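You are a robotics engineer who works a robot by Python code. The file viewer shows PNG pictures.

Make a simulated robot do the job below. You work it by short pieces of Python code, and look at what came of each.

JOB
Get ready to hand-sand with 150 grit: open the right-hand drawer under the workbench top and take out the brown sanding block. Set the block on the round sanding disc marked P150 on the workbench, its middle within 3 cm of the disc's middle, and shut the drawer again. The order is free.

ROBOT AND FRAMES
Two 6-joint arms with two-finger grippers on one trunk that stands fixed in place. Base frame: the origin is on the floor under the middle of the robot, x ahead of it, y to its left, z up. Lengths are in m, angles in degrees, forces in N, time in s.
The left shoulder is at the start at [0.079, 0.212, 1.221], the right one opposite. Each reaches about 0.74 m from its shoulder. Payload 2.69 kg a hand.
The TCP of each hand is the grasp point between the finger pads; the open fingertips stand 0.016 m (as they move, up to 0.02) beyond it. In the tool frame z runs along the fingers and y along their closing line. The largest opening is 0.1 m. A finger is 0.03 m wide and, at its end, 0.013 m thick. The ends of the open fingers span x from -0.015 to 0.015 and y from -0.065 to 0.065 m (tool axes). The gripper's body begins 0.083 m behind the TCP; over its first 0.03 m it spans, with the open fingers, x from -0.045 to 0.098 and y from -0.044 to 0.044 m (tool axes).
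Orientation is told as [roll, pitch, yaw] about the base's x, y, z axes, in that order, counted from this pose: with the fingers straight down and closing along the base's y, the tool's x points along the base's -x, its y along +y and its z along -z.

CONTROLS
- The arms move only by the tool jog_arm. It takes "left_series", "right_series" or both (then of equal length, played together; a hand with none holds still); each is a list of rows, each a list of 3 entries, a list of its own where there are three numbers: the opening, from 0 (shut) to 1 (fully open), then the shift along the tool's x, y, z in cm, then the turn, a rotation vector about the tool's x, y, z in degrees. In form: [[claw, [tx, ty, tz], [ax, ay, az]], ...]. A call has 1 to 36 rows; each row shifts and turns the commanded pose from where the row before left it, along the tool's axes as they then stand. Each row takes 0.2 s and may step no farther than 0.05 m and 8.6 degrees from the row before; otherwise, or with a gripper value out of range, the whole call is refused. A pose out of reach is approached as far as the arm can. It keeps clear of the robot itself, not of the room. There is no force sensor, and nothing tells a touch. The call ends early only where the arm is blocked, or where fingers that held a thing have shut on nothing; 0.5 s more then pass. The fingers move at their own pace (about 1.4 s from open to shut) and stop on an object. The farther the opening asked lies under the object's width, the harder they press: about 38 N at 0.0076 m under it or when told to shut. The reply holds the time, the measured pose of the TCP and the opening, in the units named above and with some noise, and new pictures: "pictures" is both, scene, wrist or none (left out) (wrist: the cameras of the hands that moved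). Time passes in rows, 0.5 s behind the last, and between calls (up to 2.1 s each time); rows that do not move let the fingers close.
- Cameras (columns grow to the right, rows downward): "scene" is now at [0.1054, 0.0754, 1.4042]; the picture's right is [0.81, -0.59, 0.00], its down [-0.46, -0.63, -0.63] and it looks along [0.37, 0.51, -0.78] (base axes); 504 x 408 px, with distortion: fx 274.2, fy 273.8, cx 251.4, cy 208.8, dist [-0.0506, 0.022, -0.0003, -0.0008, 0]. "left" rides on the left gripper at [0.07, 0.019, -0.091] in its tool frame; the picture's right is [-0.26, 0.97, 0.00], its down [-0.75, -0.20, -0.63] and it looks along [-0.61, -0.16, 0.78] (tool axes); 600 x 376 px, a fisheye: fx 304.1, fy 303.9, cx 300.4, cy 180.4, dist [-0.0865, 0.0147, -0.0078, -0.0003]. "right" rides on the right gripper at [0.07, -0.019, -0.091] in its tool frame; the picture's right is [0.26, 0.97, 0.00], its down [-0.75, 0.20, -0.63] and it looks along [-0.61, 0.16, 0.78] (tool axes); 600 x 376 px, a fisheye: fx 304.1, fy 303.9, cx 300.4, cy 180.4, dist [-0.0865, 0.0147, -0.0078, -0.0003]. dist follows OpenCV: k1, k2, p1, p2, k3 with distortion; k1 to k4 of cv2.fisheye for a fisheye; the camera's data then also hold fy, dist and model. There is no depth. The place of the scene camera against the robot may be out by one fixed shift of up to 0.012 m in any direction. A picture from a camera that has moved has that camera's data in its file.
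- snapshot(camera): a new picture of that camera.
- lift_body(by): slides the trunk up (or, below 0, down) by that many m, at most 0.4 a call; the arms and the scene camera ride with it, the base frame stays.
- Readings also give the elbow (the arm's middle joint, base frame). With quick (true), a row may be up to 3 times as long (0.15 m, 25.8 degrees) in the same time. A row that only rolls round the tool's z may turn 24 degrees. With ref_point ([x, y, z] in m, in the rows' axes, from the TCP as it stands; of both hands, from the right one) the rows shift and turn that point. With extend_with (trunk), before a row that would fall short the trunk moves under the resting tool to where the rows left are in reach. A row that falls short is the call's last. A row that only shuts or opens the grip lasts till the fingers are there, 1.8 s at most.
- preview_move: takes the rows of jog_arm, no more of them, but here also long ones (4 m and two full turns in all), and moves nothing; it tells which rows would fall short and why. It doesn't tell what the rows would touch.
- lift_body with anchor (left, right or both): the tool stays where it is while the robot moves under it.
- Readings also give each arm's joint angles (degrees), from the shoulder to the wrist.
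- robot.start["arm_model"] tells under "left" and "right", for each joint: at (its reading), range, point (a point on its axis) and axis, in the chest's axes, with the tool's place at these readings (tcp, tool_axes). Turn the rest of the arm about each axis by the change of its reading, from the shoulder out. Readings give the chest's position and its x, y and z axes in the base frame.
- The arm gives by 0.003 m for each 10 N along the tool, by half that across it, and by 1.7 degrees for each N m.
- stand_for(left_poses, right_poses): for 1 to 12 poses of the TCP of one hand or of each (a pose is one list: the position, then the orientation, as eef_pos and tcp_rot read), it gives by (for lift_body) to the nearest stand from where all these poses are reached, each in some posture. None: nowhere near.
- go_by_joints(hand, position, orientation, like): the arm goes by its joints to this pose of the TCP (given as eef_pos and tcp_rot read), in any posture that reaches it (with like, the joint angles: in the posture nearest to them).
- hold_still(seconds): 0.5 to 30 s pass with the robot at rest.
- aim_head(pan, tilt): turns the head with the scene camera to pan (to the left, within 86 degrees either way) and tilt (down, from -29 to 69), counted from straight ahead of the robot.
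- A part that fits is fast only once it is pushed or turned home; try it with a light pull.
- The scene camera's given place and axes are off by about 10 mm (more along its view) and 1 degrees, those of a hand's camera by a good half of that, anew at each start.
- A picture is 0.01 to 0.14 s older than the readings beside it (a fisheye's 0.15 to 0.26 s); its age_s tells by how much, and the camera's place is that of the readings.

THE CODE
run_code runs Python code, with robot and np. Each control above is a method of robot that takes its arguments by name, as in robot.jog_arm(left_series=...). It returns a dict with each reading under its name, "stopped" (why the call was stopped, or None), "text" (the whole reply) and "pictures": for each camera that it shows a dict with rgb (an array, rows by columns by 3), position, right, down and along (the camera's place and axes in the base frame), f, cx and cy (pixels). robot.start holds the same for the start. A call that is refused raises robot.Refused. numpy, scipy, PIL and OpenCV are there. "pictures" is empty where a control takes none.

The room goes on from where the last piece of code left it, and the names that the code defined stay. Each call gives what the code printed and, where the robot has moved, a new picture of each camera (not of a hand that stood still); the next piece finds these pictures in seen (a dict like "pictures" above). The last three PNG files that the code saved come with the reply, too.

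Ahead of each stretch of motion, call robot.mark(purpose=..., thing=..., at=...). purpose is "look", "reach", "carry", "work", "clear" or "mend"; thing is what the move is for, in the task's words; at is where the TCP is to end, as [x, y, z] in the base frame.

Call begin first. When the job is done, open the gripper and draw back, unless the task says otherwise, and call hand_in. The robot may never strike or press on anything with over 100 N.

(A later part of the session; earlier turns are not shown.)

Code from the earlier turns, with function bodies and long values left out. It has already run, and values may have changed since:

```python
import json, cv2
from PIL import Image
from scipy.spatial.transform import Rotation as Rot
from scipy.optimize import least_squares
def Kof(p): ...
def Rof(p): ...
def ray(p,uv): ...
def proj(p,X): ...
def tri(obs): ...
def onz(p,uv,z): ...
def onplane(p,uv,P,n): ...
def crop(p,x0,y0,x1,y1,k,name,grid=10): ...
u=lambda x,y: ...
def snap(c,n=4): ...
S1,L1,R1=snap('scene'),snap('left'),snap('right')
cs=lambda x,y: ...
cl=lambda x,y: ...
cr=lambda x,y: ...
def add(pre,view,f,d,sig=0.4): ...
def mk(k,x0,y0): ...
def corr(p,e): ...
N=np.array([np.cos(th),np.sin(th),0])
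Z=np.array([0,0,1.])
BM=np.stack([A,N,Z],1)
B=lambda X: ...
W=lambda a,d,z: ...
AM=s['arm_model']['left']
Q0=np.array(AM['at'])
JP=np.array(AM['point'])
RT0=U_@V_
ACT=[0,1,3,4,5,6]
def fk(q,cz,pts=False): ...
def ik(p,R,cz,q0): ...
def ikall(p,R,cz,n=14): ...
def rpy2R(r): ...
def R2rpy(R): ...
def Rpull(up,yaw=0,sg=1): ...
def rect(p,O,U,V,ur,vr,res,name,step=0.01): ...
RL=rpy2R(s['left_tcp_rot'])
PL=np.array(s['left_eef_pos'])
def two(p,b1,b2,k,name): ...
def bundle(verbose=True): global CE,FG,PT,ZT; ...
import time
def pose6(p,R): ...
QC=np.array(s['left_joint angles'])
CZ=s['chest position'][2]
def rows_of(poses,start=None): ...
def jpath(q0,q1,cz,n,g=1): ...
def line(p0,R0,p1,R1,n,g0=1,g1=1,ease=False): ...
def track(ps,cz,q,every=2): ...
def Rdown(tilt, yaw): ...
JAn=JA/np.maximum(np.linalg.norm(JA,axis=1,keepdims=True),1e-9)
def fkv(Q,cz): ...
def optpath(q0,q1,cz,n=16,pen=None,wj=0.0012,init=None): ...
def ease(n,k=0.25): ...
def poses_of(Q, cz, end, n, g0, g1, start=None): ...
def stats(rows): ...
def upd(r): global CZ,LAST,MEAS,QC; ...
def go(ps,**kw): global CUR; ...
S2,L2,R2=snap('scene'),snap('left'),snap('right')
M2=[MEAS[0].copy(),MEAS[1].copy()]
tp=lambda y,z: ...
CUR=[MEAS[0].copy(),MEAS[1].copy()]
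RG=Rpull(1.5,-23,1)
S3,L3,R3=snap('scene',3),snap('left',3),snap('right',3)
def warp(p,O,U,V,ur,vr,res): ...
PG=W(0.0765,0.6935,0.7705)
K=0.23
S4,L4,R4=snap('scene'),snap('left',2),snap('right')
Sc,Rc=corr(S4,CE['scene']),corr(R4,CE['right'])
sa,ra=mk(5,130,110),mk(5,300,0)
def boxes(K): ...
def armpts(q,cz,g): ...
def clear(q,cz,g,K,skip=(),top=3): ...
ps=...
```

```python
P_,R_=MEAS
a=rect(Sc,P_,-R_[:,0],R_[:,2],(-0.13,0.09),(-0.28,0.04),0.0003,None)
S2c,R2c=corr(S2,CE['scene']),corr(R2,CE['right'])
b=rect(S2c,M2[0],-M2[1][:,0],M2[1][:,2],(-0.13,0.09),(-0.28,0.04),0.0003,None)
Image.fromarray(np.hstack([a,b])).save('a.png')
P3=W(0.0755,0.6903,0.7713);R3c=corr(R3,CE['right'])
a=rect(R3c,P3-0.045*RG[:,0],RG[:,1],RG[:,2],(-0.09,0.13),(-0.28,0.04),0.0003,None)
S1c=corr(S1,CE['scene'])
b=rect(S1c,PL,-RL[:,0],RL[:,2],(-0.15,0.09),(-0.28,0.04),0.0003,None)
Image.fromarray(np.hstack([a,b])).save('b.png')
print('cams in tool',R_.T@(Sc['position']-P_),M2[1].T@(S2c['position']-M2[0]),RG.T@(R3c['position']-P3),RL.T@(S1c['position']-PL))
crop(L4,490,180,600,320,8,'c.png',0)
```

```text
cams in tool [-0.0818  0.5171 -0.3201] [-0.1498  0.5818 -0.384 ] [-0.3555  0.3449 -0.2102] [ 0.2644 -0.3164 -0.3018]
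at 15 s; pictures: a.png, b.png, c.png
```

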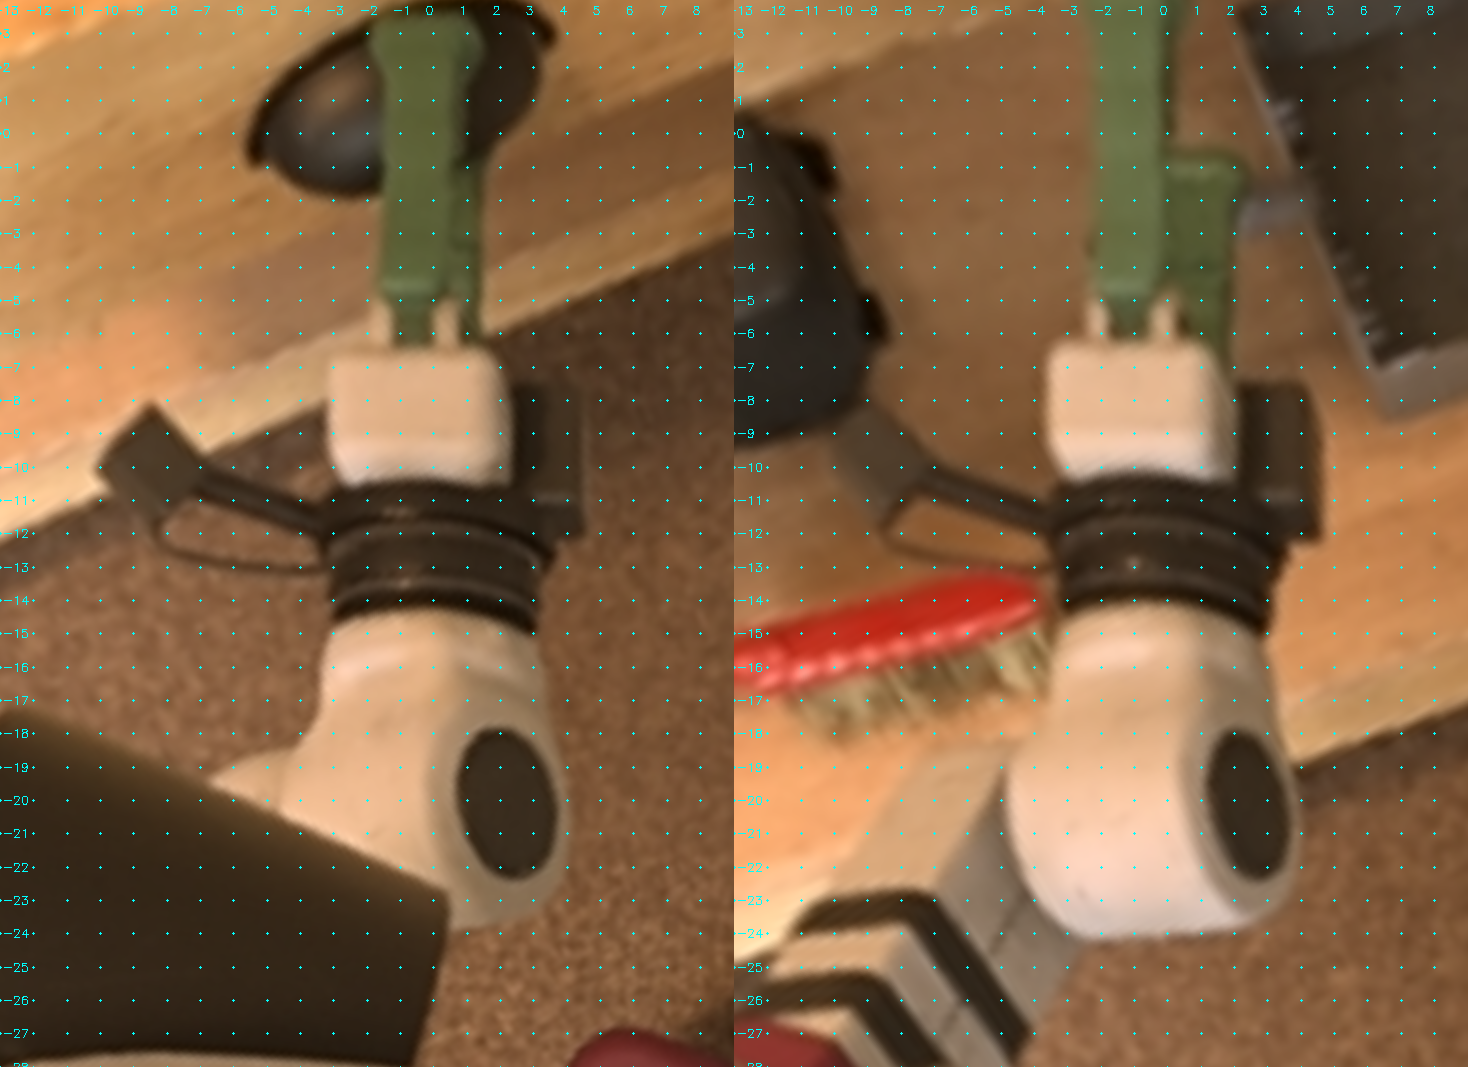

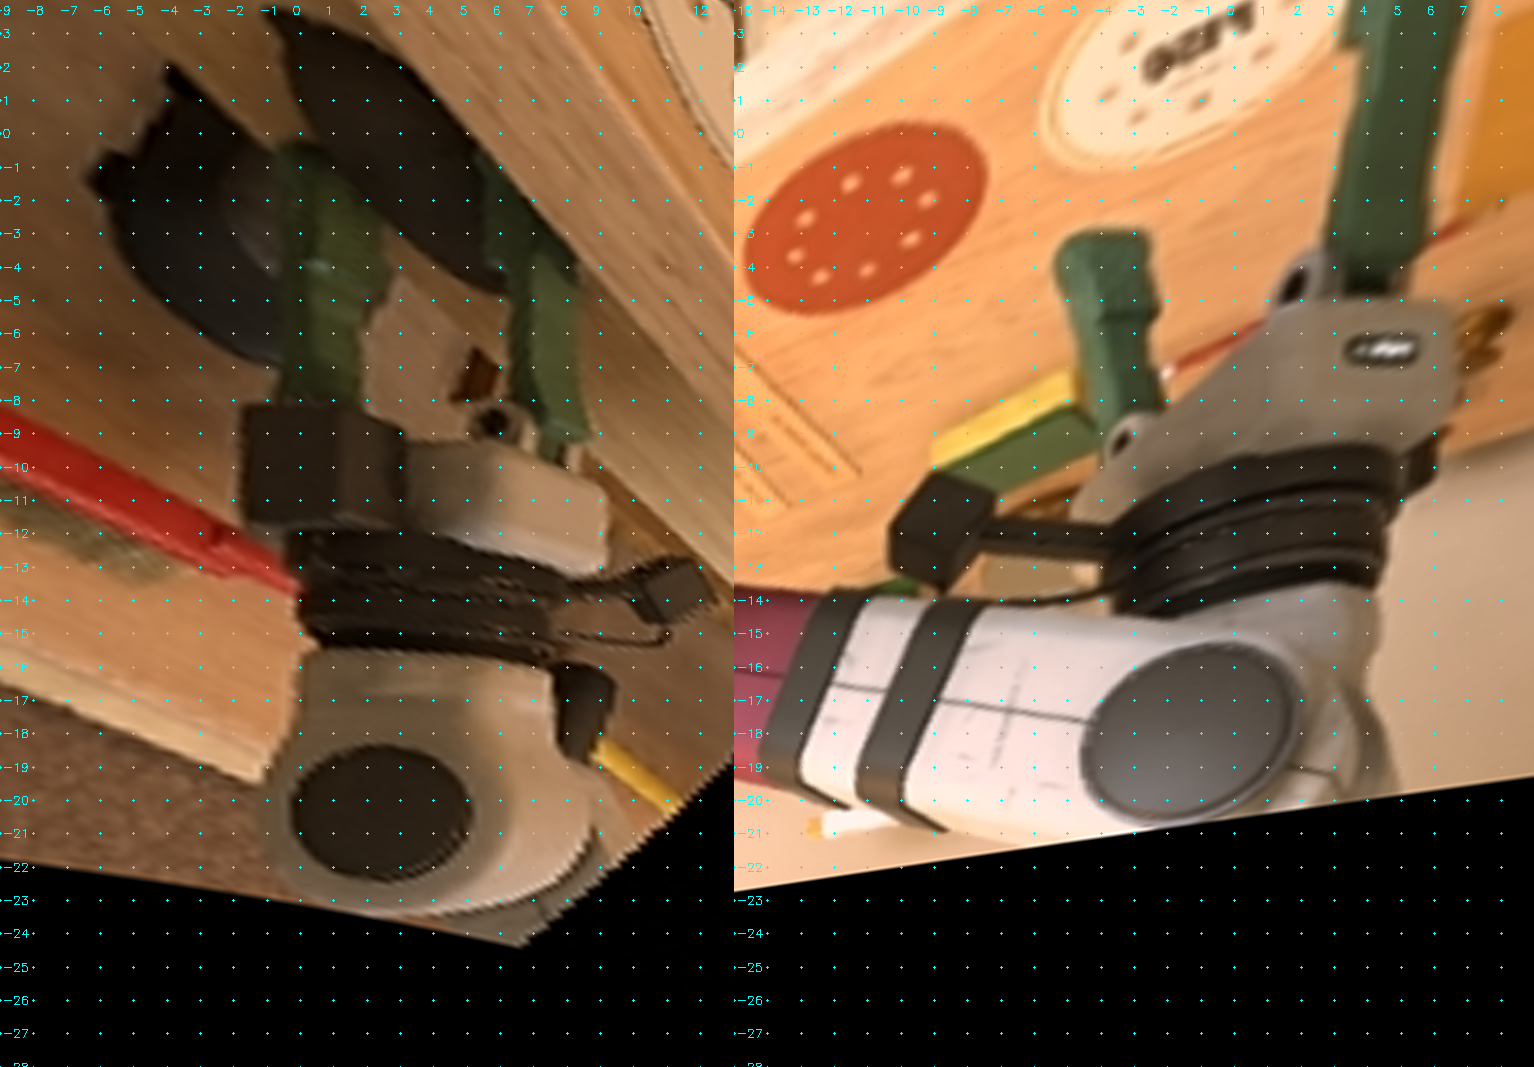

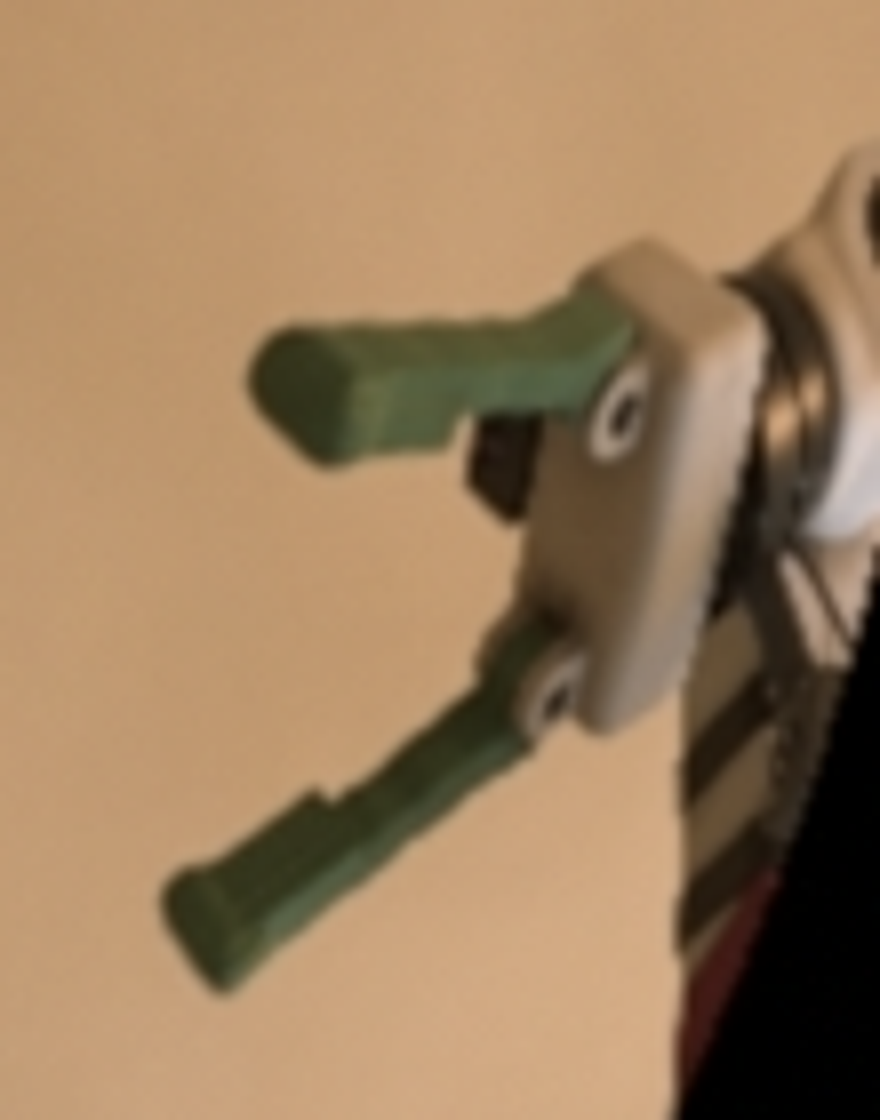

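```python
def bodyv(Q,cz,g):
    Q=np.atleast_2d(Q);n=len(Q);R=np.tile(np.eye(3),(n,1,1));t=np.zeros((n,3));P={}
    off=np.c_[np.zeros(n),np.zeros(n),np.broadcast_to(cz,n)]
    for i in ACT:
        P[i]=R@JP[i]+t+off
        if i==4: ax=R@JAn[4]
        Ri=Rot.from_rotvec(np.radians(Q[:,i]-Q0[i])[:,None]*JAn[i]).as_matrix()
        t=np.einsum('nij,nj->ni',R,JP[i]-Ri@JP[i])+t;R=R@Ri
    p=R@np.array(AM['tcp'])+t+off;R=R@RT0;X=[];r=[];nm=[]
    def seg(a,b,rad,k,name):
        for s_ in np.linspace(0,1,k): X.append(a+(b-a)*s_);r.append(rad);nm.append(name)
    T=lambda x,y,z:p+R[:,:,0]*x+R[:,:,1]*np.broadcast_to(y,n)[:,None]+R[:,:,2]*z
    seg(P[1],P[3],0.06,5,'upper');seg(P[3],P[4],0.048,3,'fore');e=P[4]-ax*0.16;seg(P[4],e,0.042,7,'fore');seg(e,P[5],0.044,3,'wrist')
    seg(T(0,0,-0.18),T(0,0,-0.12),0.035,3,'ring');seg(T(0.08,0.022,-0.105),T(0.04,0.012,-0.12),0.022,3,'cam')
    for sx in(-1,1):
        for sy in(-1,1):
            seg(T(sx*.02,sy*.039,-.088),T(sx*.02,sy*.039,-.11),0.006,3,'body')
            seg(T(sx*.0085,sy*(np.array(g)*0.056+0.002),0.0125),T(sx*.006,sy*0.037,-0.074),0.0065,6,'finger')
        seg(T(-.043,sx*.016,-.086),T(-.043,sx*.016,-.116),0.003,4,'box')
    return np.stack(X,1)@BM,np.array(r),nm
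def distv(X,r,K,only=None):
    bx={k:v for k,v in boxes(K).items() if only is None or k in only};lo=np.array([v[0] for v in bx.values()]);hi=np.array([v[1] for v in bx.values()])
    dd=np.maximum(lo-X[...,None,:],X[...,None,:]-hi)
    return np.linalg.norm(np.maximum(dd,0),axis=-1)+np.minimum(dd.max(-1),0)-r[:,None],list(bx)
def clear(q,cz,g,K,skip=(),top=3):
    X,r,nm=bodyv(q,cz,g);D,bn=distv(X,r,K);D=D.min(0);res={}
    for i,a in enumerate(nm):
        for j,b in enumerate(bn):
            k=a+'/'+b
            if k not in skip: res[k]=min(res.get(k,9),D[i,j])
    return [(k,round(float(v),3)) for k,v in sorted(res.items(),key=lambda kv:kv[1])[:top]]
print('model vs measured',B(fk(QC,CZ)[0]-MEAS[0]))
for cz in(1.1,1.16,1.22):
  for K_ in(0.28,):
    for tilt in(32,36,40):
        p=W(-0.110,0.669+0.23-K_+0.042,0.743);q,e=ik(p,Rdown(tilt,54),cz,[0,40,0,110,20,-90,40])
        print(cz,K_,tilt,q.round(0),round(e,4),clear(q,cz,0.85,K_,top=5))
  for pp_ in(W(-0.05,0.75,0.903),W(-0.05,0.75,0.94),W(-0.1,0.58,0.93),W(-0.1,0.57,0.83)):
        q,e=ik(pp_,Rdown(36,48),cz,[30,50,0,80,20,-90,40]);print('   place',B(pp_),q.round(0),round(e,4),clear(q,cz,0.62,K_))
```

```text
model vs measured [-0.0005 -0.0023  0.0025]
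1.1 0.28 32 [ -2.  44.   0.  99.  16. -79.  62.] 0.0 [('finger/floor', 0.0), ('box/top', 0.005), ('fore/front', 0.008), ('fore/lwall', 0.018), ('body/top', 0.019)]
1.1 0.28 36 [ -4.  41.   0. 100.  10. -76.  62.] 0.0 [('finger/floor', 0.0), ('fore/front', 0.003), ('box/top', 0.012), ('fore/lwall', 0.016), ('body/top', 0.025)]
1.1 0.28 40 [ -5.  39.   0. 100.   4. -73.  63.] 0.0 [('fore/front', -0.006), ('finger/floor', 0.0), ('wrist/front', 0.012), ('fore/lwall', 0.017), ('box/top', 0.018)]
   place [-0.05   0.75   0.903] [ 24.  54.   0.  92.  27. -92.  50.] 0.0 [('finger/top', 0.0), ('cam/top', 0.05), ('body/top', 0.075)]
   place [-0.05  0.75  0.94] [ 27.  58.   0.  93.  31. -96.  50.] 0.0 [('finger/top', 0.037), ('cam/top', 0.083), ('upper/front', 0.097)]
   place [-0.1   0.58  0.93] [-18.  93.   0. 143.  42. -87. 104.] 0.0214 [('finger/top', 0.065), ('cam/front', 0.108), ('finger/lwall', 0.114)]
   place [-0.1   0.57  0.83] [-17.  54.   0. 136.  17. -93.  74.] 0.0 [('cam/front', 0.019), ('finger/lwall', 0.062), ('body/front', 0.07)]
1.16 0.28 32 [ -1.  36.   0.  87.   9. -68.  58.] 0.0 [('finger/floor', 0.0), ('box/top', 0.005), ('body/top', 0.019), ('fore/front', 0.027), ('ring/top', 0.029)]
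1.16 0.28 36 [ -2.  34.   0.  87.   3. -65.  60.] 0.0 [('finger/floor', 0.0), ('box/top', 0.012), ('fore/front', 0.016), ('body/top', 0.025), ('wrist/front', 0.029)]
1.16 0.28 40 [ -3.  32.   0.  87.  -3. -61.  62.] 0.0 [('finger/floor', 0.0), ('fore/front', 0.004), ('wrist/front', 0.013), ('box/top', 0.018), ('cam/floor', 0.029)]
   place [-0.05   0.75   0.903] [ 20.  48.   0.  86.  21. -83.  49.] 0.0 [('finger/top', 0.0), ('cam/top', 0.05), ('body/top', 0.075)]
   place [-0.05  0.75  0.94] [ 22.  52.   0.  90.  24. -89.  50.] 0.0 [('finger/top', 0.037), ('cam/top', 0.083), ('body/top', 0.112)]
   place [-0.1   0.58  0.93] [-22.  76.   0. 139.  30. -86.  91.] 0.0 [('finger/top', 0.073), ('finger/lwall', 0.111), ('cam/front', 0.119)]
   place [-0.1   0.57  0.83] [-16.  38.   0. 125.   6. -86.  62.] 0.0 [('cam/front', 0.019), ('finger/lwall', 0.062), ('body/front', 0.07)]
1.22 0.28 32 [  3.  30.   0.  71.   4. -55.  57.] 0.0 [('finger/floor', 0.0), ('box/top', 0.005), ('body/top', 0.019), ('ring/top', 0.029), ('finger/top', 0.03)]
1.22 0.28 36 [  1.  29.   0.  70.  -2. -51.  60.] 0.0 [('finger/floor', 0.0), ('box/top', 0.012), ('fore/front', 0.025), ('body/top', 0.025), ('wrist/front', 0.028)]
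1.22 0.28 40 [  0.  27.   0.  69.  -9. -47.  64.] 0.0 [('finger/floor', 0.0), ('fore/front', 0.01), ('wrist/front', 0.011), ('box/top', 0.018), ('cam/floor', 0.029)]
   place [-0.05   0.75   0.903] [ 19.  42.   0.  78.  15. -74.  47.] 0.0 [('finger/top', 0.0), ('cam/top', 0.05), ('body/top', 0.075)]
   place [-0.05  0.75  0.94] [ 19.  46.   0.  84.  18. -80.  48.] 0.0 [('finger/top', 0.037), ('cam/top', 0.083), ('body/top', 0.112)]
   place [-0.1   0.58  0.93] [-16.  49.   0. 130.  14. -91.  70.] 0.0 [('finger/top', 0.073), ('finger/lwall', 0.111), ('cam/front', 0.119)]
   place [-0.1   0.57  0.83] [-16.  28.   0. 113.  -2. -74.  57.] 0.0 [('cam/front', 0.019), ('finger/lwall', 0.062), ('body/front', 0.07)]
at 15 s; pictures: none, as the robot has not moved
```

```python
for K_ in(0.28,0.275):
  PE=PG-N*K_
  for da,dd_,dz_,yaw,up in((-0.08,-0.015,0.0,-23,1.5),(-0.08,-0.015,0.0,-10,1.5),(-0.08,-0.015,0.0,-10,-8),(-0.08,-0.015,0.0,-15,-12),(-0.08,-0.015,0.0,-20,-12),(-0.08,-0.015,0.0,-5,-12)):
    ps=[(PE,RG,0.15)]+line(PE,RG,PE+W(da,dd_,dz_),Rpull(up,yaw,1),6,0.55,0.55)
    q=QC;qs=[]
    for p,R,g in ps:
        q,e=ik(p,R,CZ,q);qs.append(q)
    print(K_,da,dd_,yaw,up,qs[0].round(0),q.round(0),round(e,4),clear(np.array(qs[1:]),CZ,0.55,K_-0.002),robot.preview_move(left_series=rows_of(ps))['text'][:110])
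```

```text
0.28 -0.08 -0.015 -23 1.5 [ -35.   -7.    0.  104. -159.  -23.   67.] [ -45.    3.    0.  107. -155.  -29.   74.] 0.0 [('finger/pull', 0.007), ('finger/front', 0.008), ('finger/floor', 0.016)] left hand would fall short: row 1 (row 1: the arm would meet the robot's body; short by 0.003 m and 0.0 degree
0.28 -0.08 -0.015 -10 1.5 [ -35.   -7.    0.  104. -159.  -23.   67.] [ -44.   -9.    0.  104. -148.  -34.   60.] 0.0 [('finger/pull', 0.007), ('finger/front', 0.009), ('finger/floor', 0.016)] left hand would fall short: row 1, 2, 3, 4, 5, 6, 7 (row 1: the arm would meet the robot's body; short by 0.00
0.28 -0.08 -0.015 -10 -8 [ -35.   -7.    0.  104. -159.  -23.   67.] [ -47.  -12.    0.  111. -138.  -22.   48.] 0.0 [('finger/pull', 0.006), ('finger/front', 0.009), ('finger/floor', 0.017)] left hand would fall short: row 1, 2, 3, 4, 5, 6, 7 (row 1: the arm would meet the robot's body; short by 0.00
0.28 -0.08 -0.015 -15 -12 [ -35.   -7.    0.  104. -159.  -23.   67.] [ -48.   -9.    0.  114. -131.  -14.   44.] 0.0 [('finger/pull', 0.005), ('finger/front', 0.009), ('finger/floor', 0.017)] left hand would fall short: row 1, 2, 3, 4, 5, 6, 7 (row 1: the arm would meet the robot's body; short by 0.00
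0.28 -0.08 -0.015 -20 -12 [ -35.   -7.    0.  104. -159.  -23.   67.] [ -49.   -3.    0.  115. -133.  -12.   49.] 0.0 [('finger/pull', 0.005), ('finger/front', 0.009), ('finger/floor', 0.017)] left hand would fall short: row 1 (row 1: the arm would meet the robot's body; short by 0.003 m and 0.0 degree
0.28 -0.08 -0.015 -5 -12 [ -35.   -7.    0.  104. -159.  -23.   67.] [ -47.  -19.    0.  112. -130.  -20.   36.] 0.0 [('finger/pull', 0.005), ('finger/front', 0.009), ('finger/floor', 0.017)] left hand would fall short: row 1, 2, 3, 4, 5, 6, 7 (row 1: the arm would meet the robot's body; short by 0.00
0.275 -0.08 -0.015 -23 1.5 [ -34.   -7.    0.  103. -157.  -23.   66.] [ -45.    4.    0.  106. -153.  -29.   73.] 0.0 [('finger/pull', 0.007), ('finger/front', 0.008), ('finger/floor', 0.016)] every row is in reach
0.275 -0.08 -0.015 -10 1.5 [ -34.   -7.    0.  103. -157.  -23.   66.] [ -43.   -8.    0.  103. -146.  -34.   59.] 0.0 [('finger/pull', 0.007), ('finger/front', 0.009), ('finger/floor', 0.016)] left hand would fall short: row 2, 3, 4, 5, 6, 7 (row 2: the arm would meet the robot's body; short by 0.004 m
0.275 -0.08 -0.015 -10 -8 [ -34.   -7.    0.  103. -157.  -23.   66.] [ -46.  -11.    0.  110. -135.  -22.   46.] 0.0 [('finger/pull', 0.006), ('finger/front', 0.009), ('finger/floor', 0.017)] left hand would fall short: row 2, 3, 4, 5, 6, 7 (row 2: the arm would meet the robot's body; short by 0.008 m
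0.275 -0.08 -0.015 -15 -12 [ -34.   -7.    0.  103. -157.  -23.   66.] [ -47.   -9.    0.  114. -128.  -14.   41.] 0.0 [('finger/pull', 0.005), ('finger/front', 0.009), ('finger/floor', 0.017)] left hand would fall short: row 2, 3, 4, 5, 6, 7 (row 2: the arm would meet the robot's body; short by 0.004 m
0.275 -0.08 -0.015 -20 -12 [ -34.   -7.    0.  103. -157.  -23.   66.] [ -48.   -3.    0.  114. -130.  -12.   46.] 0.0 [('finger/pull', 0.005), ('finger/front', 0.009), ('finger/floor', 0.017)] every row is in reach
0.275 -0.08 -0.015 -5 -12 [ -34.   -7.    0.  103. -157.  -23.   66.] [ -46.  -19.    0.  111. -127.  -20.   33.] 0.0 [('finger/pull', 0.005), ('finger/front', 0.009), ('finger/floor', 0.017)] left hand would fall short: row 2, 3, 4, 5, 6, 7 (row 2: the arm would meet the robot's body; short by 0.011 m
at 15 s; pictures: scene
```

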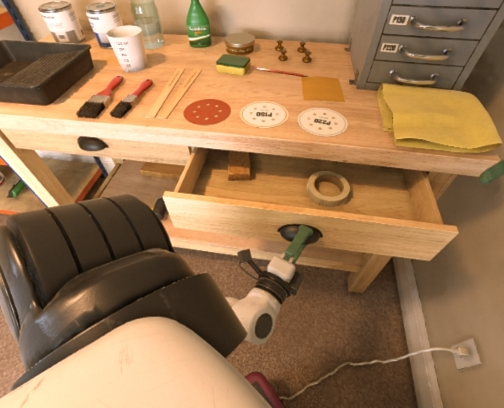

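```python
for K_,yaw,up in((0.285,-27,-1),(0.285,-28,-1.5),(0.29,-28,-2.5),(0.29,-27,-1),(0.293,-28,-1.5)):
    PE=PG-N*K_;RE=Rpull(up,yaw,1)
    ps=line(*CUR,PE,RE,4,.15,.15)+line(PE,RE,PE+W(-0.085,-0.018,0),Rpull(-5,-25,1),6,0.55,0.55)
    q=QC;qs=[]
    for p,R,g in ps:
        q,e=ik(p,R,CZ,q);qs.append(q)
    print(K_,yaw,up,qs[3].round(0),q.round(0),round(e,4),robot.preview_move(left_series=rows_of(ps))['text'][:110])
for cz in(1.2,1.22):
  for a in(-0.02,):
    for hd in(45,30):
        q=np.array([-20,10,0,110,-20,-70,50.])
        for d,tilt in((0.385,35),(0.42,35),(0.55,45),(0.70,58)):
            q,e=ik(W(a,d,0.775),Rdown(tilt,hd),cz,q);print(cz,a,hd,d,tilt,q.round(0),round(e,4),clear(q,cz,0.2,min(0.285,0.70-d)))
```

```text
0.285 -27 -1 [ -37.   -5.    0.  108. -163.  -17.   73.] [ -49.    4.    0.  113. -152.  -20.   73.] 0.0 every row is in reach
0.285 -28 -1.5 [ -37.   -4.    0.  109. -164.  -15.   75.] [ -49.    4.    0.  113. -152.  -20.   73.] 0.0 every row is in reach
0.29 -28 -2.5 [ -38.   -5.    0.  111. -164.  -14.   74.] [ -50.    4.    0.  113. -154.  -20.   74.] 0.0 every row is in reach
0.29 -27 -1 [ -38.   -6.    0.  109. -164.  -16.   73.] [ -50.    4.    0.  113. -154.  -20.   74.] 0.0 left hand would fall short: row 4 (row 4: joint 4 at its end (1 is at the shoulder); short by 0.003 m and 0.0 
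0.293 -28 -1.5 [ -38.   -5.    0.  110. -164.  -15.   74.] [ -51.    3.    0.  114. -155.  -20.   75.] 0.0 left hand would fall short: row 4 (row 4: joint 4 at its end (1 is at the shoulder); short by 0.007 m and 1.0 
1.2 -0.02 45 0.385 35 [-30. -23.   0. 121. -32. -60.  28.] 0.013 [('finger/front', 0.02), ('finger/pull', 0.029), ('finger/floor', 0.046)]
1.2 -0.02 45 0.42 35 [-25. -18.   0. 118. -33. -63.  33.] 0.0 [('finger/front', -0.001), ('finger/pull', 0.019), ('finger/floor', 0.037)]
1.2 -0.02 45 0.55 45 [-11.   6.   0. 101. -28. -59.  52.] 0.0 [('finger/front', -0.002), ('finger/pull', 0.019), ('finger/floor', 0.036)]
1.2 -0.02 45 0.7 58 [  7.  21.   0.  62. -39. -35.  78.] 0.0 [('finger/front', -0.002), ('box/top', 0.01), ('finger/top', 0.015)]
1.2 -0.02 30 0.385 35 [-34. -23.   0. 125. -21. -56.   9.] 0.0006 [('finger/front', 0.026), ('finger/pull', 0.027), ('finger/floor', 0.052)]
1.2 -0.02 30 0.42 35 [-29. -13.   0. 123. -19. -62.  17.] 0.0 [('finger/front', -0.004), ('finger/pull', 0.022), ('finger/floor', 0.036)]
1.2 -0.02 30 0.55 45 [-15.  11.   0. 105. -14. -52.  37.] 0.0 [('finger/front', -0.005), ('finger/pull', 0.023), ('finger/floor', 0.035)]
1.2 -0.02 30 0.7 58 [  3.  25.   0.  66. -23. -22.  59.] 0.0 [('finger/front', -0.005), ('box/top', 0.004), ('body/top', 0.008)]
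1.22 -0.02 45 0.385 35 [-31. -23.   0. 115. -35. -54.  32.] 0.0077 [('finger/front', 0.023), ('finger/pull', 0.028), ('finger/floor', 0.048)]
1.22 -0.02 45 0.42 35 [-26. -17.   0. 113. -34. -59.  37.] 0.0 [('finger/front', -0.001), ('finger/pull', 0.019), ('finger/floor', 0.037)]
1.22 -0.02 45 0.55 45 [-11.   6.   0.  96. -30. -54.  55.] 0.0 [('finger/front', -0.002), ('finger/pull', 0.019), ('finger/floor', 0.036)]
1.22 -0.02 45 0.7 58 [  9.  21.   0.  54. -46. -31.  86.] 0.0 [('finger/front', -0.002), ('box/top', 0.01), ('finger/top', 0.015)]
1.22 -0.02 30 0.385 35 [-34. -21.   0. 120. -22. -52.  12.] 0.0 [('finger/front', 0.026), ('finger/pull', 0.027), ('finger/floor', 0.052)]
1.22 -0.02 30 0.42 35 [-29. -12.   0. 118. -20. -57.  19.] 0.0 [('finger/front', -0.004), ('finger/pull', 0.022), ('finger/floor', 0.036)]
1.22 -0.02 30 0.55 45 [-15.  10.   0. 100. -16. -47.  39.] 0.0 [('finger/front', -0.005), ('finger/pull', 0.023), ('finger/floor', 0.035)]
1.22 -0.02 30 0.7 58 [  5.  25.   0.  57. -35. -16.  71.] 0.0 [('finger/front', -0.005), ('box/top', 0.004), ('body/top', 0.008)]
at 15 s; pictures: scene
```

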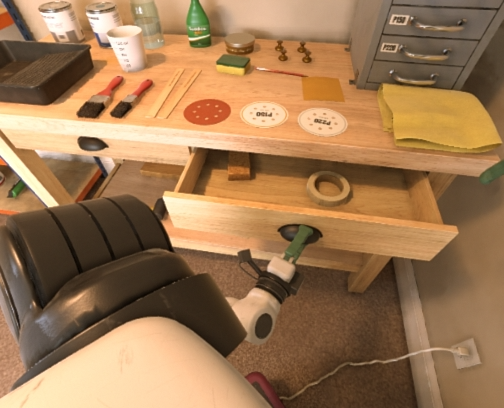

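```python
K=0.285;PE=PG-N*K;RE=Rpull(-1,-27,1)
robot.mark(purpose='work',thing='right-hand drawer',at=PE.tolist())
r=go(line(*CUR,PE,RE,7,.15,.15,True))
S5,L5,R5=snap('scene'),snap('left',2),snap('right')
crop(S5,205,140,265,205,16,'a.png',5);crop(R5,535,50,600,140,12,'b.png',5)
```

```text
stopped None t 16.7 tcp [0.0763 0.4108 0.7699] rot [89.1, -0.1, -71.9] gap 0.0292 q [ -37.1   -5.     0.   107.9 -163.1  -17.3   73. ] cz 1.0993
   err [-0.0002  0.0023 -0.0006] [-0.06 -0.13  0.1 ]
at 17 s; pictures: scene, left, a.png, b.png
```

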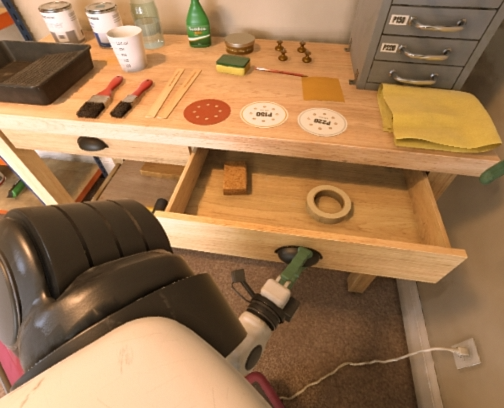

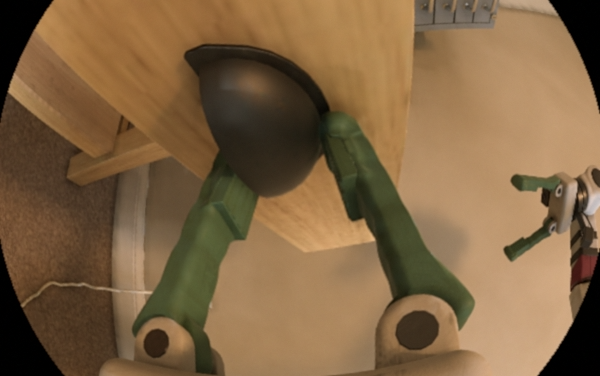

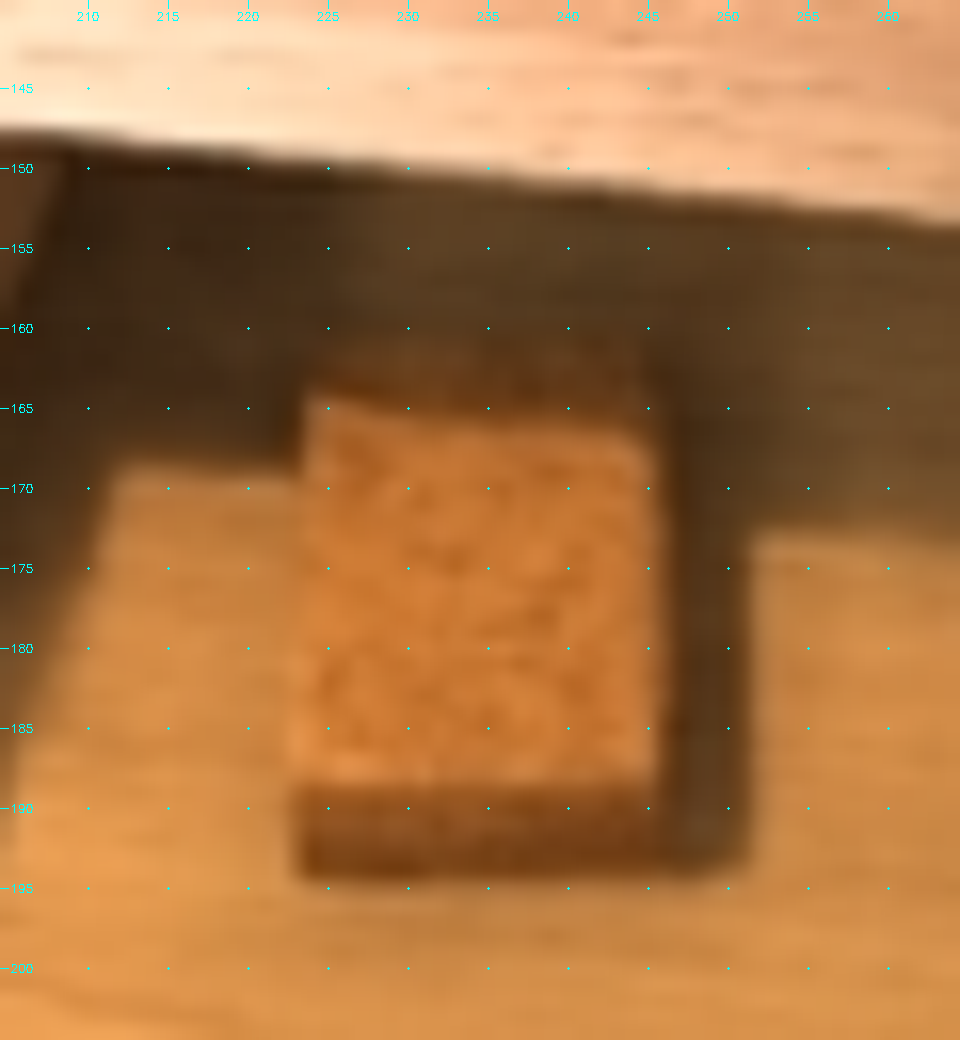

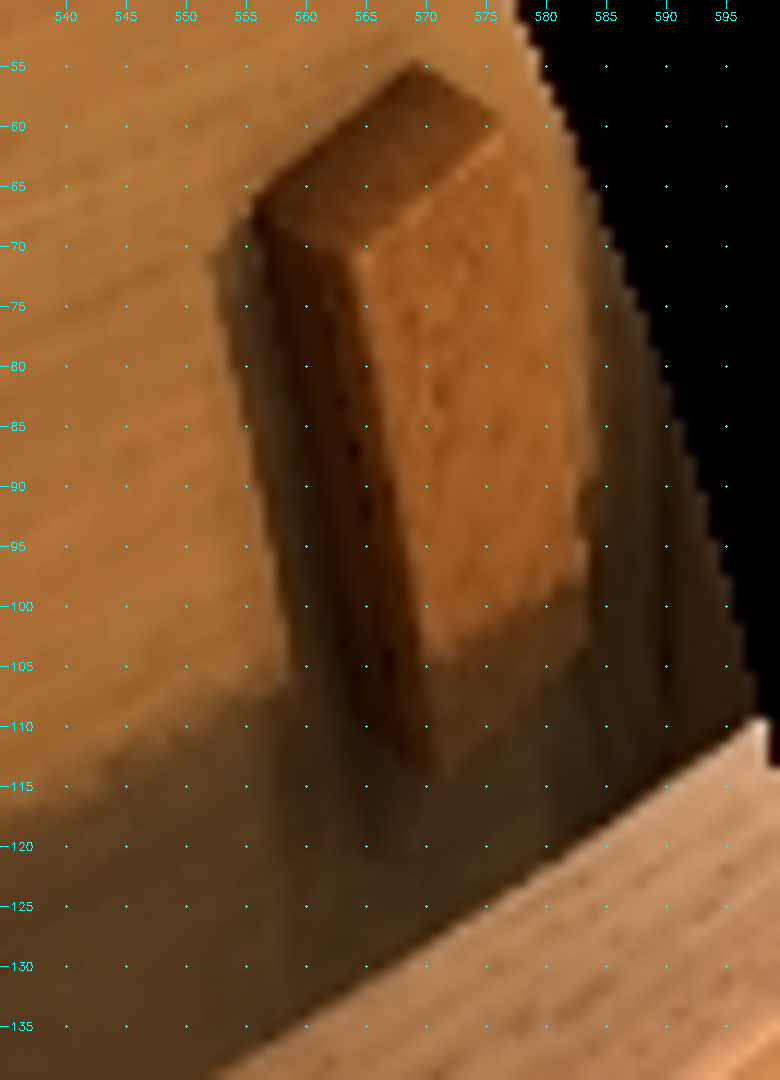

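```python
Sc,Rc=corr(S5,CE['scene']),corr(R5,CE['right'])
sa,ra=mk(16,205,140),mk(12,535,50)
def corner(b,sx,sy,sz):
    a,d,z,yaw,w,l,h=b;c,s_=np.cos(np.radians(yaw)),np.sin(np.radians(yaw));x,y=sx*w/2,sy*l/2
    return W(a+c*x-s_*y,d+s_*x+c*y,z+sz*h)
BO=[(Sc,sa(294,884),(-1,-1,0)),(Sc,sa(662,878),(1,-1,0)),(Sc,sa(288,783),(-1,-1,1)),(Sc,sa(660,783),(1,-1,1)),(Sc,sa(312,342),(-1,1,1)),(Sc,sa(648,338),(1,1,1)),
    (Rc,ra(415,60),(-1,-1,0)),(Rc,ra(249,205),(1,-1,0)),(Rc,ra(507,122),(-1,-1,1)),(Rc,ra(347,260),(1,-1,1)),(Rc,ra(592,645),(-1,1,1)),(Rc,ra(437,782),(1,1,1)),(Rc,ra(352,718),(1,1,0))]
o=least_squares(lambda b:np.concatenate([proj(c,corner(b,*k))[0]-uv for c,uv,k in BO]),[-0.11,0.67,0.721,9,0.06,0.11,0.025],x_scale=[.01,.01,.01,5,.01,.01,.01]);BL=o.x;print(BL,np.abs(o.fun).max())
print('front',[B(onz(Sc,q,0.8265)) for q in[(154,214.5),(467,256)]])
KA=0.283
HD=45+BL[3];TILT=36;RB=Rdown(TILT,HD);ax=np.array([np.cos(np.radians(HD)),np.sin(np.radians(HD)),0])
CB=W(BL[0],BL[1],BL[2])
PB=CB-0.016*ax+Z*0.0255
# withdraw, lift, then path to the pre-pick pose
PW=PE+W(-0.088,-0.022,0.0);RW=Rpull(-6,-25,1)
qw,e=ik(PW,RW,CZ,QC);print(qw.round(0),e,robot.preview_move(left_series=rows_of(line(*CUR,PW,RW,6)))['text'])
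print('rise',clear(np.tile(qw,(13,1)),np.linspace(1.1,1.22,13),0.6,KA))
qb,e=ik(PB,RB,1.22,[1,29,0,70,-2,-51,60]);print('pick',B(PB),qb.round(0),clear(qb,1.22,0.85,KA,top=6))
for back,up in((0.03,0.04),(0.04,0.05),(0.05,0.07),(0.06,0.09)):
    p=PB-ax*back+Z*up;q,e=ik(p,RB,1.22,qb);print(back,up,q.round(0),clear(q,1.22,0.85,KA,top=5))
```

```text
[-0.1141  0.6668  0.72   10.4661  0.061   0.1088  0.0253] 0.8099794102327564
front [array([-0.2357,  0.4397,  0.8265]), array([0.383 , 0.4343, 0.8265])]
[ -50.    4.    0.  114. -152.  -19.   73.] 1.848967972691101e-09 every row is in reach
rise [('finger/pull', 0.024), ('finger/front', 0.025), ('finger/floor', 0.034)]
pick [-0.1112  0.651   0.7455] [ -0.  28.   0.  74.  -4. -54.  62.] [('finger/floor', 0.003), ('box/top', 0.021), ('fore/front', 0.024), ('wrist/front', 0.026), ('body/top', 0.033), ('finger/lwall', 0.037)]
0.03 0.04 [ -7.  28.   0.  92.  -3. -66.  63.] [('cam/front', 0.017), ('finger/top', 0.04), ('finger/lwall', 0.042), ('finger/floor', 0.043), ('box/top', 0.051)]
0.04 0.05 [ -8.  28.   0.  96.  -4. -69.  63.] [('cam/front', 0.008), ('finger/top', 0.041), ('finger/lwall', 0.044), ('finger/floor', 0.053), ('wrist/front', 0.061)]
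0.05 0.07 [-10.  29.   0. 103.  -3. -74.  63.] [('cam/front', 0.011), ('finger/top', 0.036), ('finger/lwall', 0.046), ('finger/floor', 0.073), ('box/top', 0.076)]
0.06 0.09 [-11.  29.   0. 109.  -2. -79.  63.] [('cam/front', 0.025), ('finger/top', 0.041), ('finger/lwall', 0.048), ('body/front', 0.087), ('ring/front', 0.091)]
at 17 s; pictures: scene
```

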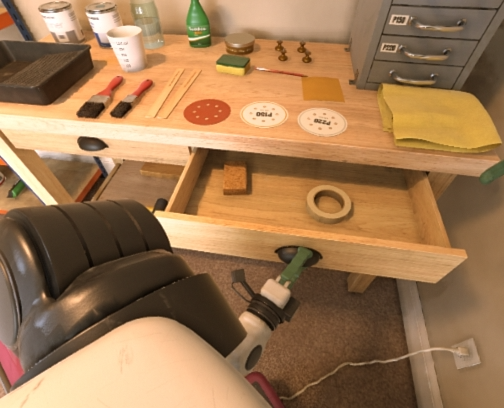

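```python
def mkpen(cz,g,K_,margin=0.03,w=1.0,extra=None,only=('top','front','lwall','pull')):
    def pen(Q,P,R):
        X,r,nm=bodyv(Q,cz,g)
        if extra is not None:
            X=np.concatenate([X,(P[:,None]+np.einsum('nij,kj->nki',R,extra))@BM],1);r=np.r_[r,np.zeros(len(extra))]
        D,_=distv(X,r,K_,only)
        v=np.maximum(margin-D,0)
        return np.r_[(w*(v**4).sum(1)**0.25).ravel(),0.004*np.maximum(2-Q[:,1],0)]
    return pen
PP=PB-ax*0.028+Z*0.045
qp,e=ik(PP,RB,1.22,qb);qm,e=ik(W(-0.085,0.56,0.92),Rdown(50,50),1.22,qb)
init=np.vstack([np.linspace(qw,qm,12),np.linspace(qm,qp,8)[1:]])
t0=time.time();QA=optpath(qw,qp,1.22,18,mkpen(1.22,0.85,KA,0.04,0.6),init=init);print(time.time()-t0)
for q in QA: print(B(fk(q,1.22)[0]).round(3),q.round(0),clear(q,1.22,0.85,KA))
```

```text
1.8614161014556885
[-0.011  0.387  0.891] [ -50.    4.    0.  114. -152.  -19.   73.] [('finger/front', 0.036), ('finger/pull', 0.054), ('finger/floor', 0.12)]
[-0.018  0.401  0.9  ] [ -49.    4.    0.  113. -142.  -20.   69.] [('finger/front', 0.028), ('finger/pull', 0.062), ('body/front', 0.116)]
[-0.025  0.416  0.907] [ -47.    3.    0.  113. -132.  -22.   65.] [('finger/front', 0.026), ('finger/pull', 0.07), ('body/front', 0.108)]
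[-0.032  0.432  0.912] [ -45.    3.    0.  112. -123.  -23.   60.] [('finger/front', 0.028), ('finger/pull', 0.078), ('body/front', 0.098)]
[-0.04   0.448  0.915] [ -43.    2.    0.  111. -113.  -25.   56.] [('finger/front', 0.031), ('finger/pull', 0.084), ('body/front', 0.088)]
[-0.046  0.464  0.914] [ -40.    2.    0.  111. -104.  -28.   52.] [('finger/front', 0.034), ('body/front', 0.078), ('cam/front', 0.085)]
[-0.053  0.48   0.912] [-37.   2.   0. 110. -95. -30.  47.] [('finger/front', 0.037), ('body/front', 0.068), ('cam/front', 0.074)]
[-0.06   0.495  0.908] [-33.   2.   0. 110. -86. -34.  43.] [('finger/front', 0.04), ('body/front', 0.059), ('cam/front', 0.064)]
[-0.066  0.51   0.904] [-30.   2.   0. 110. -77. -38.  40.] [('finger/front', 0.044), ('body/front', 0.053), ('cam/front', 0.054)]
[-0.071  0.525  0.899] [-27.   4.   0. 110. -68. -43.  37.] [('cam/front', 0.046), ('finger/front', 0.048), ('body/front', 0.05)]
[-0.076  0.539  0.893] [-23.   5.   0. 110. -59. -49.  35.] [('cam/front', 0.039), ('body/front', 0.051), ('finger/front', 0.054)]
[-0.081  0.552  0.886] [-20.   8.   0. 110. -51. -56.  34.] [('cam/front', 0.034), ('body/front', 0.053), ('finger/front', 0.062)]
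[-0.085  0.565  0.878] [-17.  12.   0. 110. -42. -62.  35.] [('cam/front', 0.032), ('body/front', 0.058), ('finger/front', 0.07)]
[-0.089  0.578  0.869] [-15.  15.   0. 110. -34. -67.  37.] [('cam/front', 0.029), ('finger/top', 0.059), ('body/front', 0.065)]
[-0.092  0.589  0.857] [-12.  19.   0. 108. -27. -71.  41.] [('cam/front', 0.025), ('finger/top', 0.049), ('finger/lwall', 0.067)]
[-0.096  0.6    0.844] [-10.  23.   0. 105. -20. -73.  46.] [('cam/front', 0.02), ('finger/top', 0.04), ('finger/lwall', 0.056)]
[-0.099  0.609  0.827] [ -9.  25.   0. 101. -13. -72.  51.] [('cam/front', 0.016), ('finger/top', 0.034), ('finger/lwall', 0.048)]
[-0.103  0.617  0.809] [ -8.  27.   0.  97.  -8. -70.  57.] [('cam/front', 0.015), ('finger/top', 0.033), ('finger/lwall', 0.045)]
[-0.106  0.623  0.791] [ -7.  29.   0.  93.  -3. -67.  62.] [('cam/front', 0.019), ('finger/top', 0.035), ('finger/lwall', 0.042)]
at 17 s; pictures: none, as the robot has not moved
```

```python
robot.mark(purpose='clear',thing='pull of the right-hand drawer',at=(PW+0.12*Z).tolist())
ps=[(PE,RE,0.56)]+line(PE,RE,PW,RW,6,0.56,0.66,True)
pv=robot.preview_move(left_series=rows_of(ps));print(pv['text'])
if 'would fall short' not in pv['text']:
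    r=go(ps)
    if not r['stopped'] and np.linalg.norm(MEAS[0]-CUR[0])<0.006:
        r=robot.lift_body(by=0.12);CUR[0]=CUR[0]+0.12*Z;upd(r)
```

```text
every row is in reach
stopped None t 19.7 tcp [-0.0124  0.3869  0.773 ] rot [83.9, -0.1, -70.3] gap 0.0656 q [ -50.6    4.9    0.   114.1 -150.9  -18.8   72.5] cz 1.0996
   err [-0.0009  0.0004  0.0025] [-0.13  0.06 -0.3 ]
stopped None t 21.7 tcp [-0.0123  0.3879  0.892 ] rot [83.9, -0.1, -70.3] gap 0.0656 q [ -50.6    4.8    0.   114.4 -150.5  -18.6   72.2] cz 1.2193
   err [-0.0008  0.0014  0.0015] [-0.13  0.06 -0.3 ]
at 22 s; pictures: scene, right, left
```

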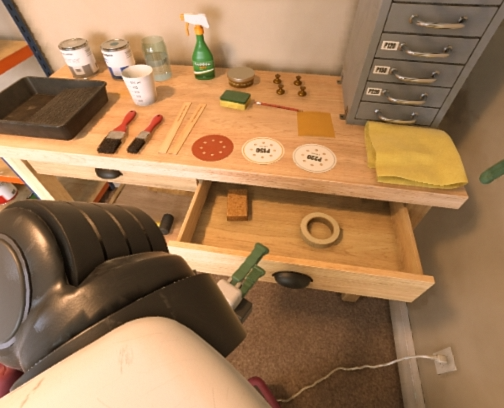

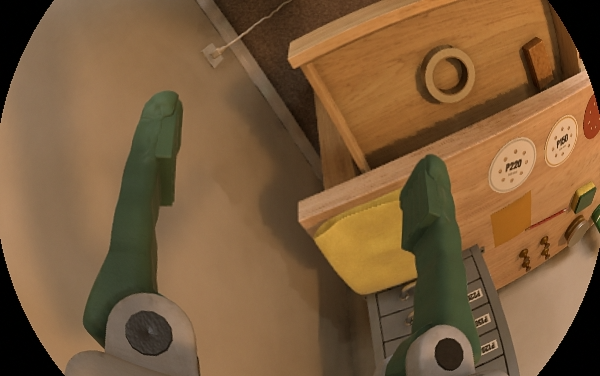

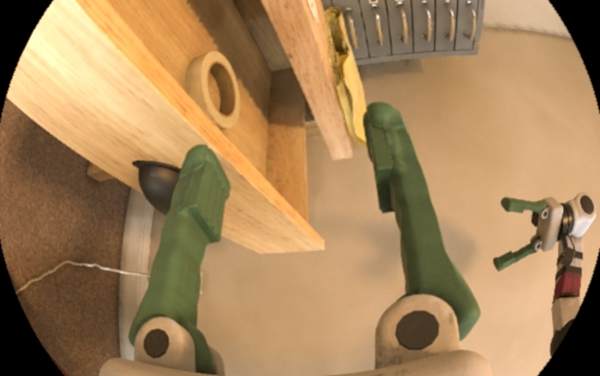

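```python
S6,R6=snap('scene'),snap('right');Sc,Rc=corr(S6,CE['scene']),corr(R6,CE['right'])
def boxedges(f):
    E=[]
    for a in(0,1):
        for b in(0,1): E+=[(f(0,a,b),f(1,a,b)),(f(a,0,b),f(a,1,b)),(f(a,b,0),f(a,b,1))]
    return E
def bedges(bx): return boxedges(lambda i,j,k:W(bx[i][0],bx[j][1],bx[k][2]))
def bledges(b): return boxedges(lambda i,j,k:corner(b,2*i-1,2*j-1,k))
def overlay(p,edges,box,k,name):
    x0,y0,x1,y1=box;a=np.array(Image.fromarray(p['rgb'][y0:y1,x0:x1]).resize(((x1-x0)*k,(y1-y0)*k),Image.BICUBIC)).copy()
    for e0,e1 in edges:
        X=np.linspace(e0,e1,60);X=X[(X-p['position'])@p['along']>0.3*np.linalg.norm(X-p['position'],axis=1)]
        if len(X)>1: cv2.polylines(a,[((proj(p,X)-[x0,y0]+.5)*k).astype(np.int32)],False,(0,255,255),1)
    Image.fromarray(a).save(name)
ED=bledges(BL)+bedges(boxes(KA)['front'])+bedges(boxes(KA)['top'])
overlay(Sc,ED,(150,130,480,310),5,'a.png');overlay(Rc,ED,(280,0,600,230),4,'b.png')
PP=PB-ax*0.014+Z*0.042
qp,e=ik(PP,RB,CZ,qb)
init=QA.copy();init[0]=QC;init[-1]=qp
campts=np.array([[0.105,0.022,-0.125],[0.112,0.022,-0.105],[0.09,0.022,-0.137],[0.10,0.022,-0.085]])
QA=optpath(QC,qp,CZ,18,mkpen(CZ,0.85,KA,0.04,0.9,campts),init=init)
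ps=poses_of(QA,CZ,(PP,RB),22,0.66,0.88);stats(rows_of(ps));q=QC
for p,R,g in ps[1::2]:
    q,e=ik(p,R,CZ,q);print(B(p).round(3),q.round(0),clear(q,CZ,g,KA))
print(robot.preview_move(left_series=rows_of(ps))['text'])
```

```text
rows 22 max step 1.92 max turn 6.94 len 32.6 turn 123.0
[-0.017  0.396  0.898] [ -50.    4.    0.  114. -145.  -20.   70.] [('finger/front', 0.036), ('finger/pull', 0.068), ('body/front', 0.119)]
[-0.027  0.417  0.91 ] [ -47.    3.    0.  113. -131.  -22.   63.] [('finger/front', 0.036), ('finger/pull', 0.082), ('body/front', 0.107)]
[-0.042  0.449  0.916] [ -42.    2.    0.  112. -112.  -26.   54.] [('finger/front', 0.04), ('body/front', 0.087), ('finger/pull', 0.095)]
[-0.057  0.483  0.912] [-36.   2.   0. 110. -93. -32.  45.] [('finger/front', 0.042), ('body/front', 0.065), ('cam/front', 0.074)]
[-0.07   0.514  0.902] [-29.   2.   0. 109. -75. -41.  36.] [('finger/front', 0.045), ('body/front', 0.05), ('cam/front', 0.054)]
[-0.08   0.543  0.889] [-21.   6.   0. 110. -57. -54.  31.] [('cam/front', 0.041), ('body/front', 0.051), ('finger/front', 0.055)]
[-0.089  0.57   0.875] [-14.  13.   0. 110. -39. -68.  31.] [('cam/front', 0.039), ('body/front', 0.061), ('finger/top', 0.068)]
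[-0.096  0.594  0.856] [ -9.  21.   0. 107. -22. -78.  38.] [('cam/front', 0.036), ('finger/top', 0.044), ('finger/lwall', 0.065)]
[-0.102  0.616  0.827] [ -6.  27.   0. 100.  -9. -77.  49.] [('finger/top', 0.028), ('cam/front', 0.029), ('finger/lwall', 0.045)]
[-0.106  0.631  0.8  ] [ -5.  30.   0.  93.  -3. -70.  58.] [('finger/top', 0.027), ('cam/front', 0.027), ('finger/lwall', 0.04)]
[-0.109  0.637  0.788] [ -5.  30.   0.  89.  -1. -65.  62.] [('finger/top', 0.025), ('cam/front', 0.032), ('box/top', 0.035)]
every row is in reach
at 22 s; pictures: scene, a.png, b.png
```

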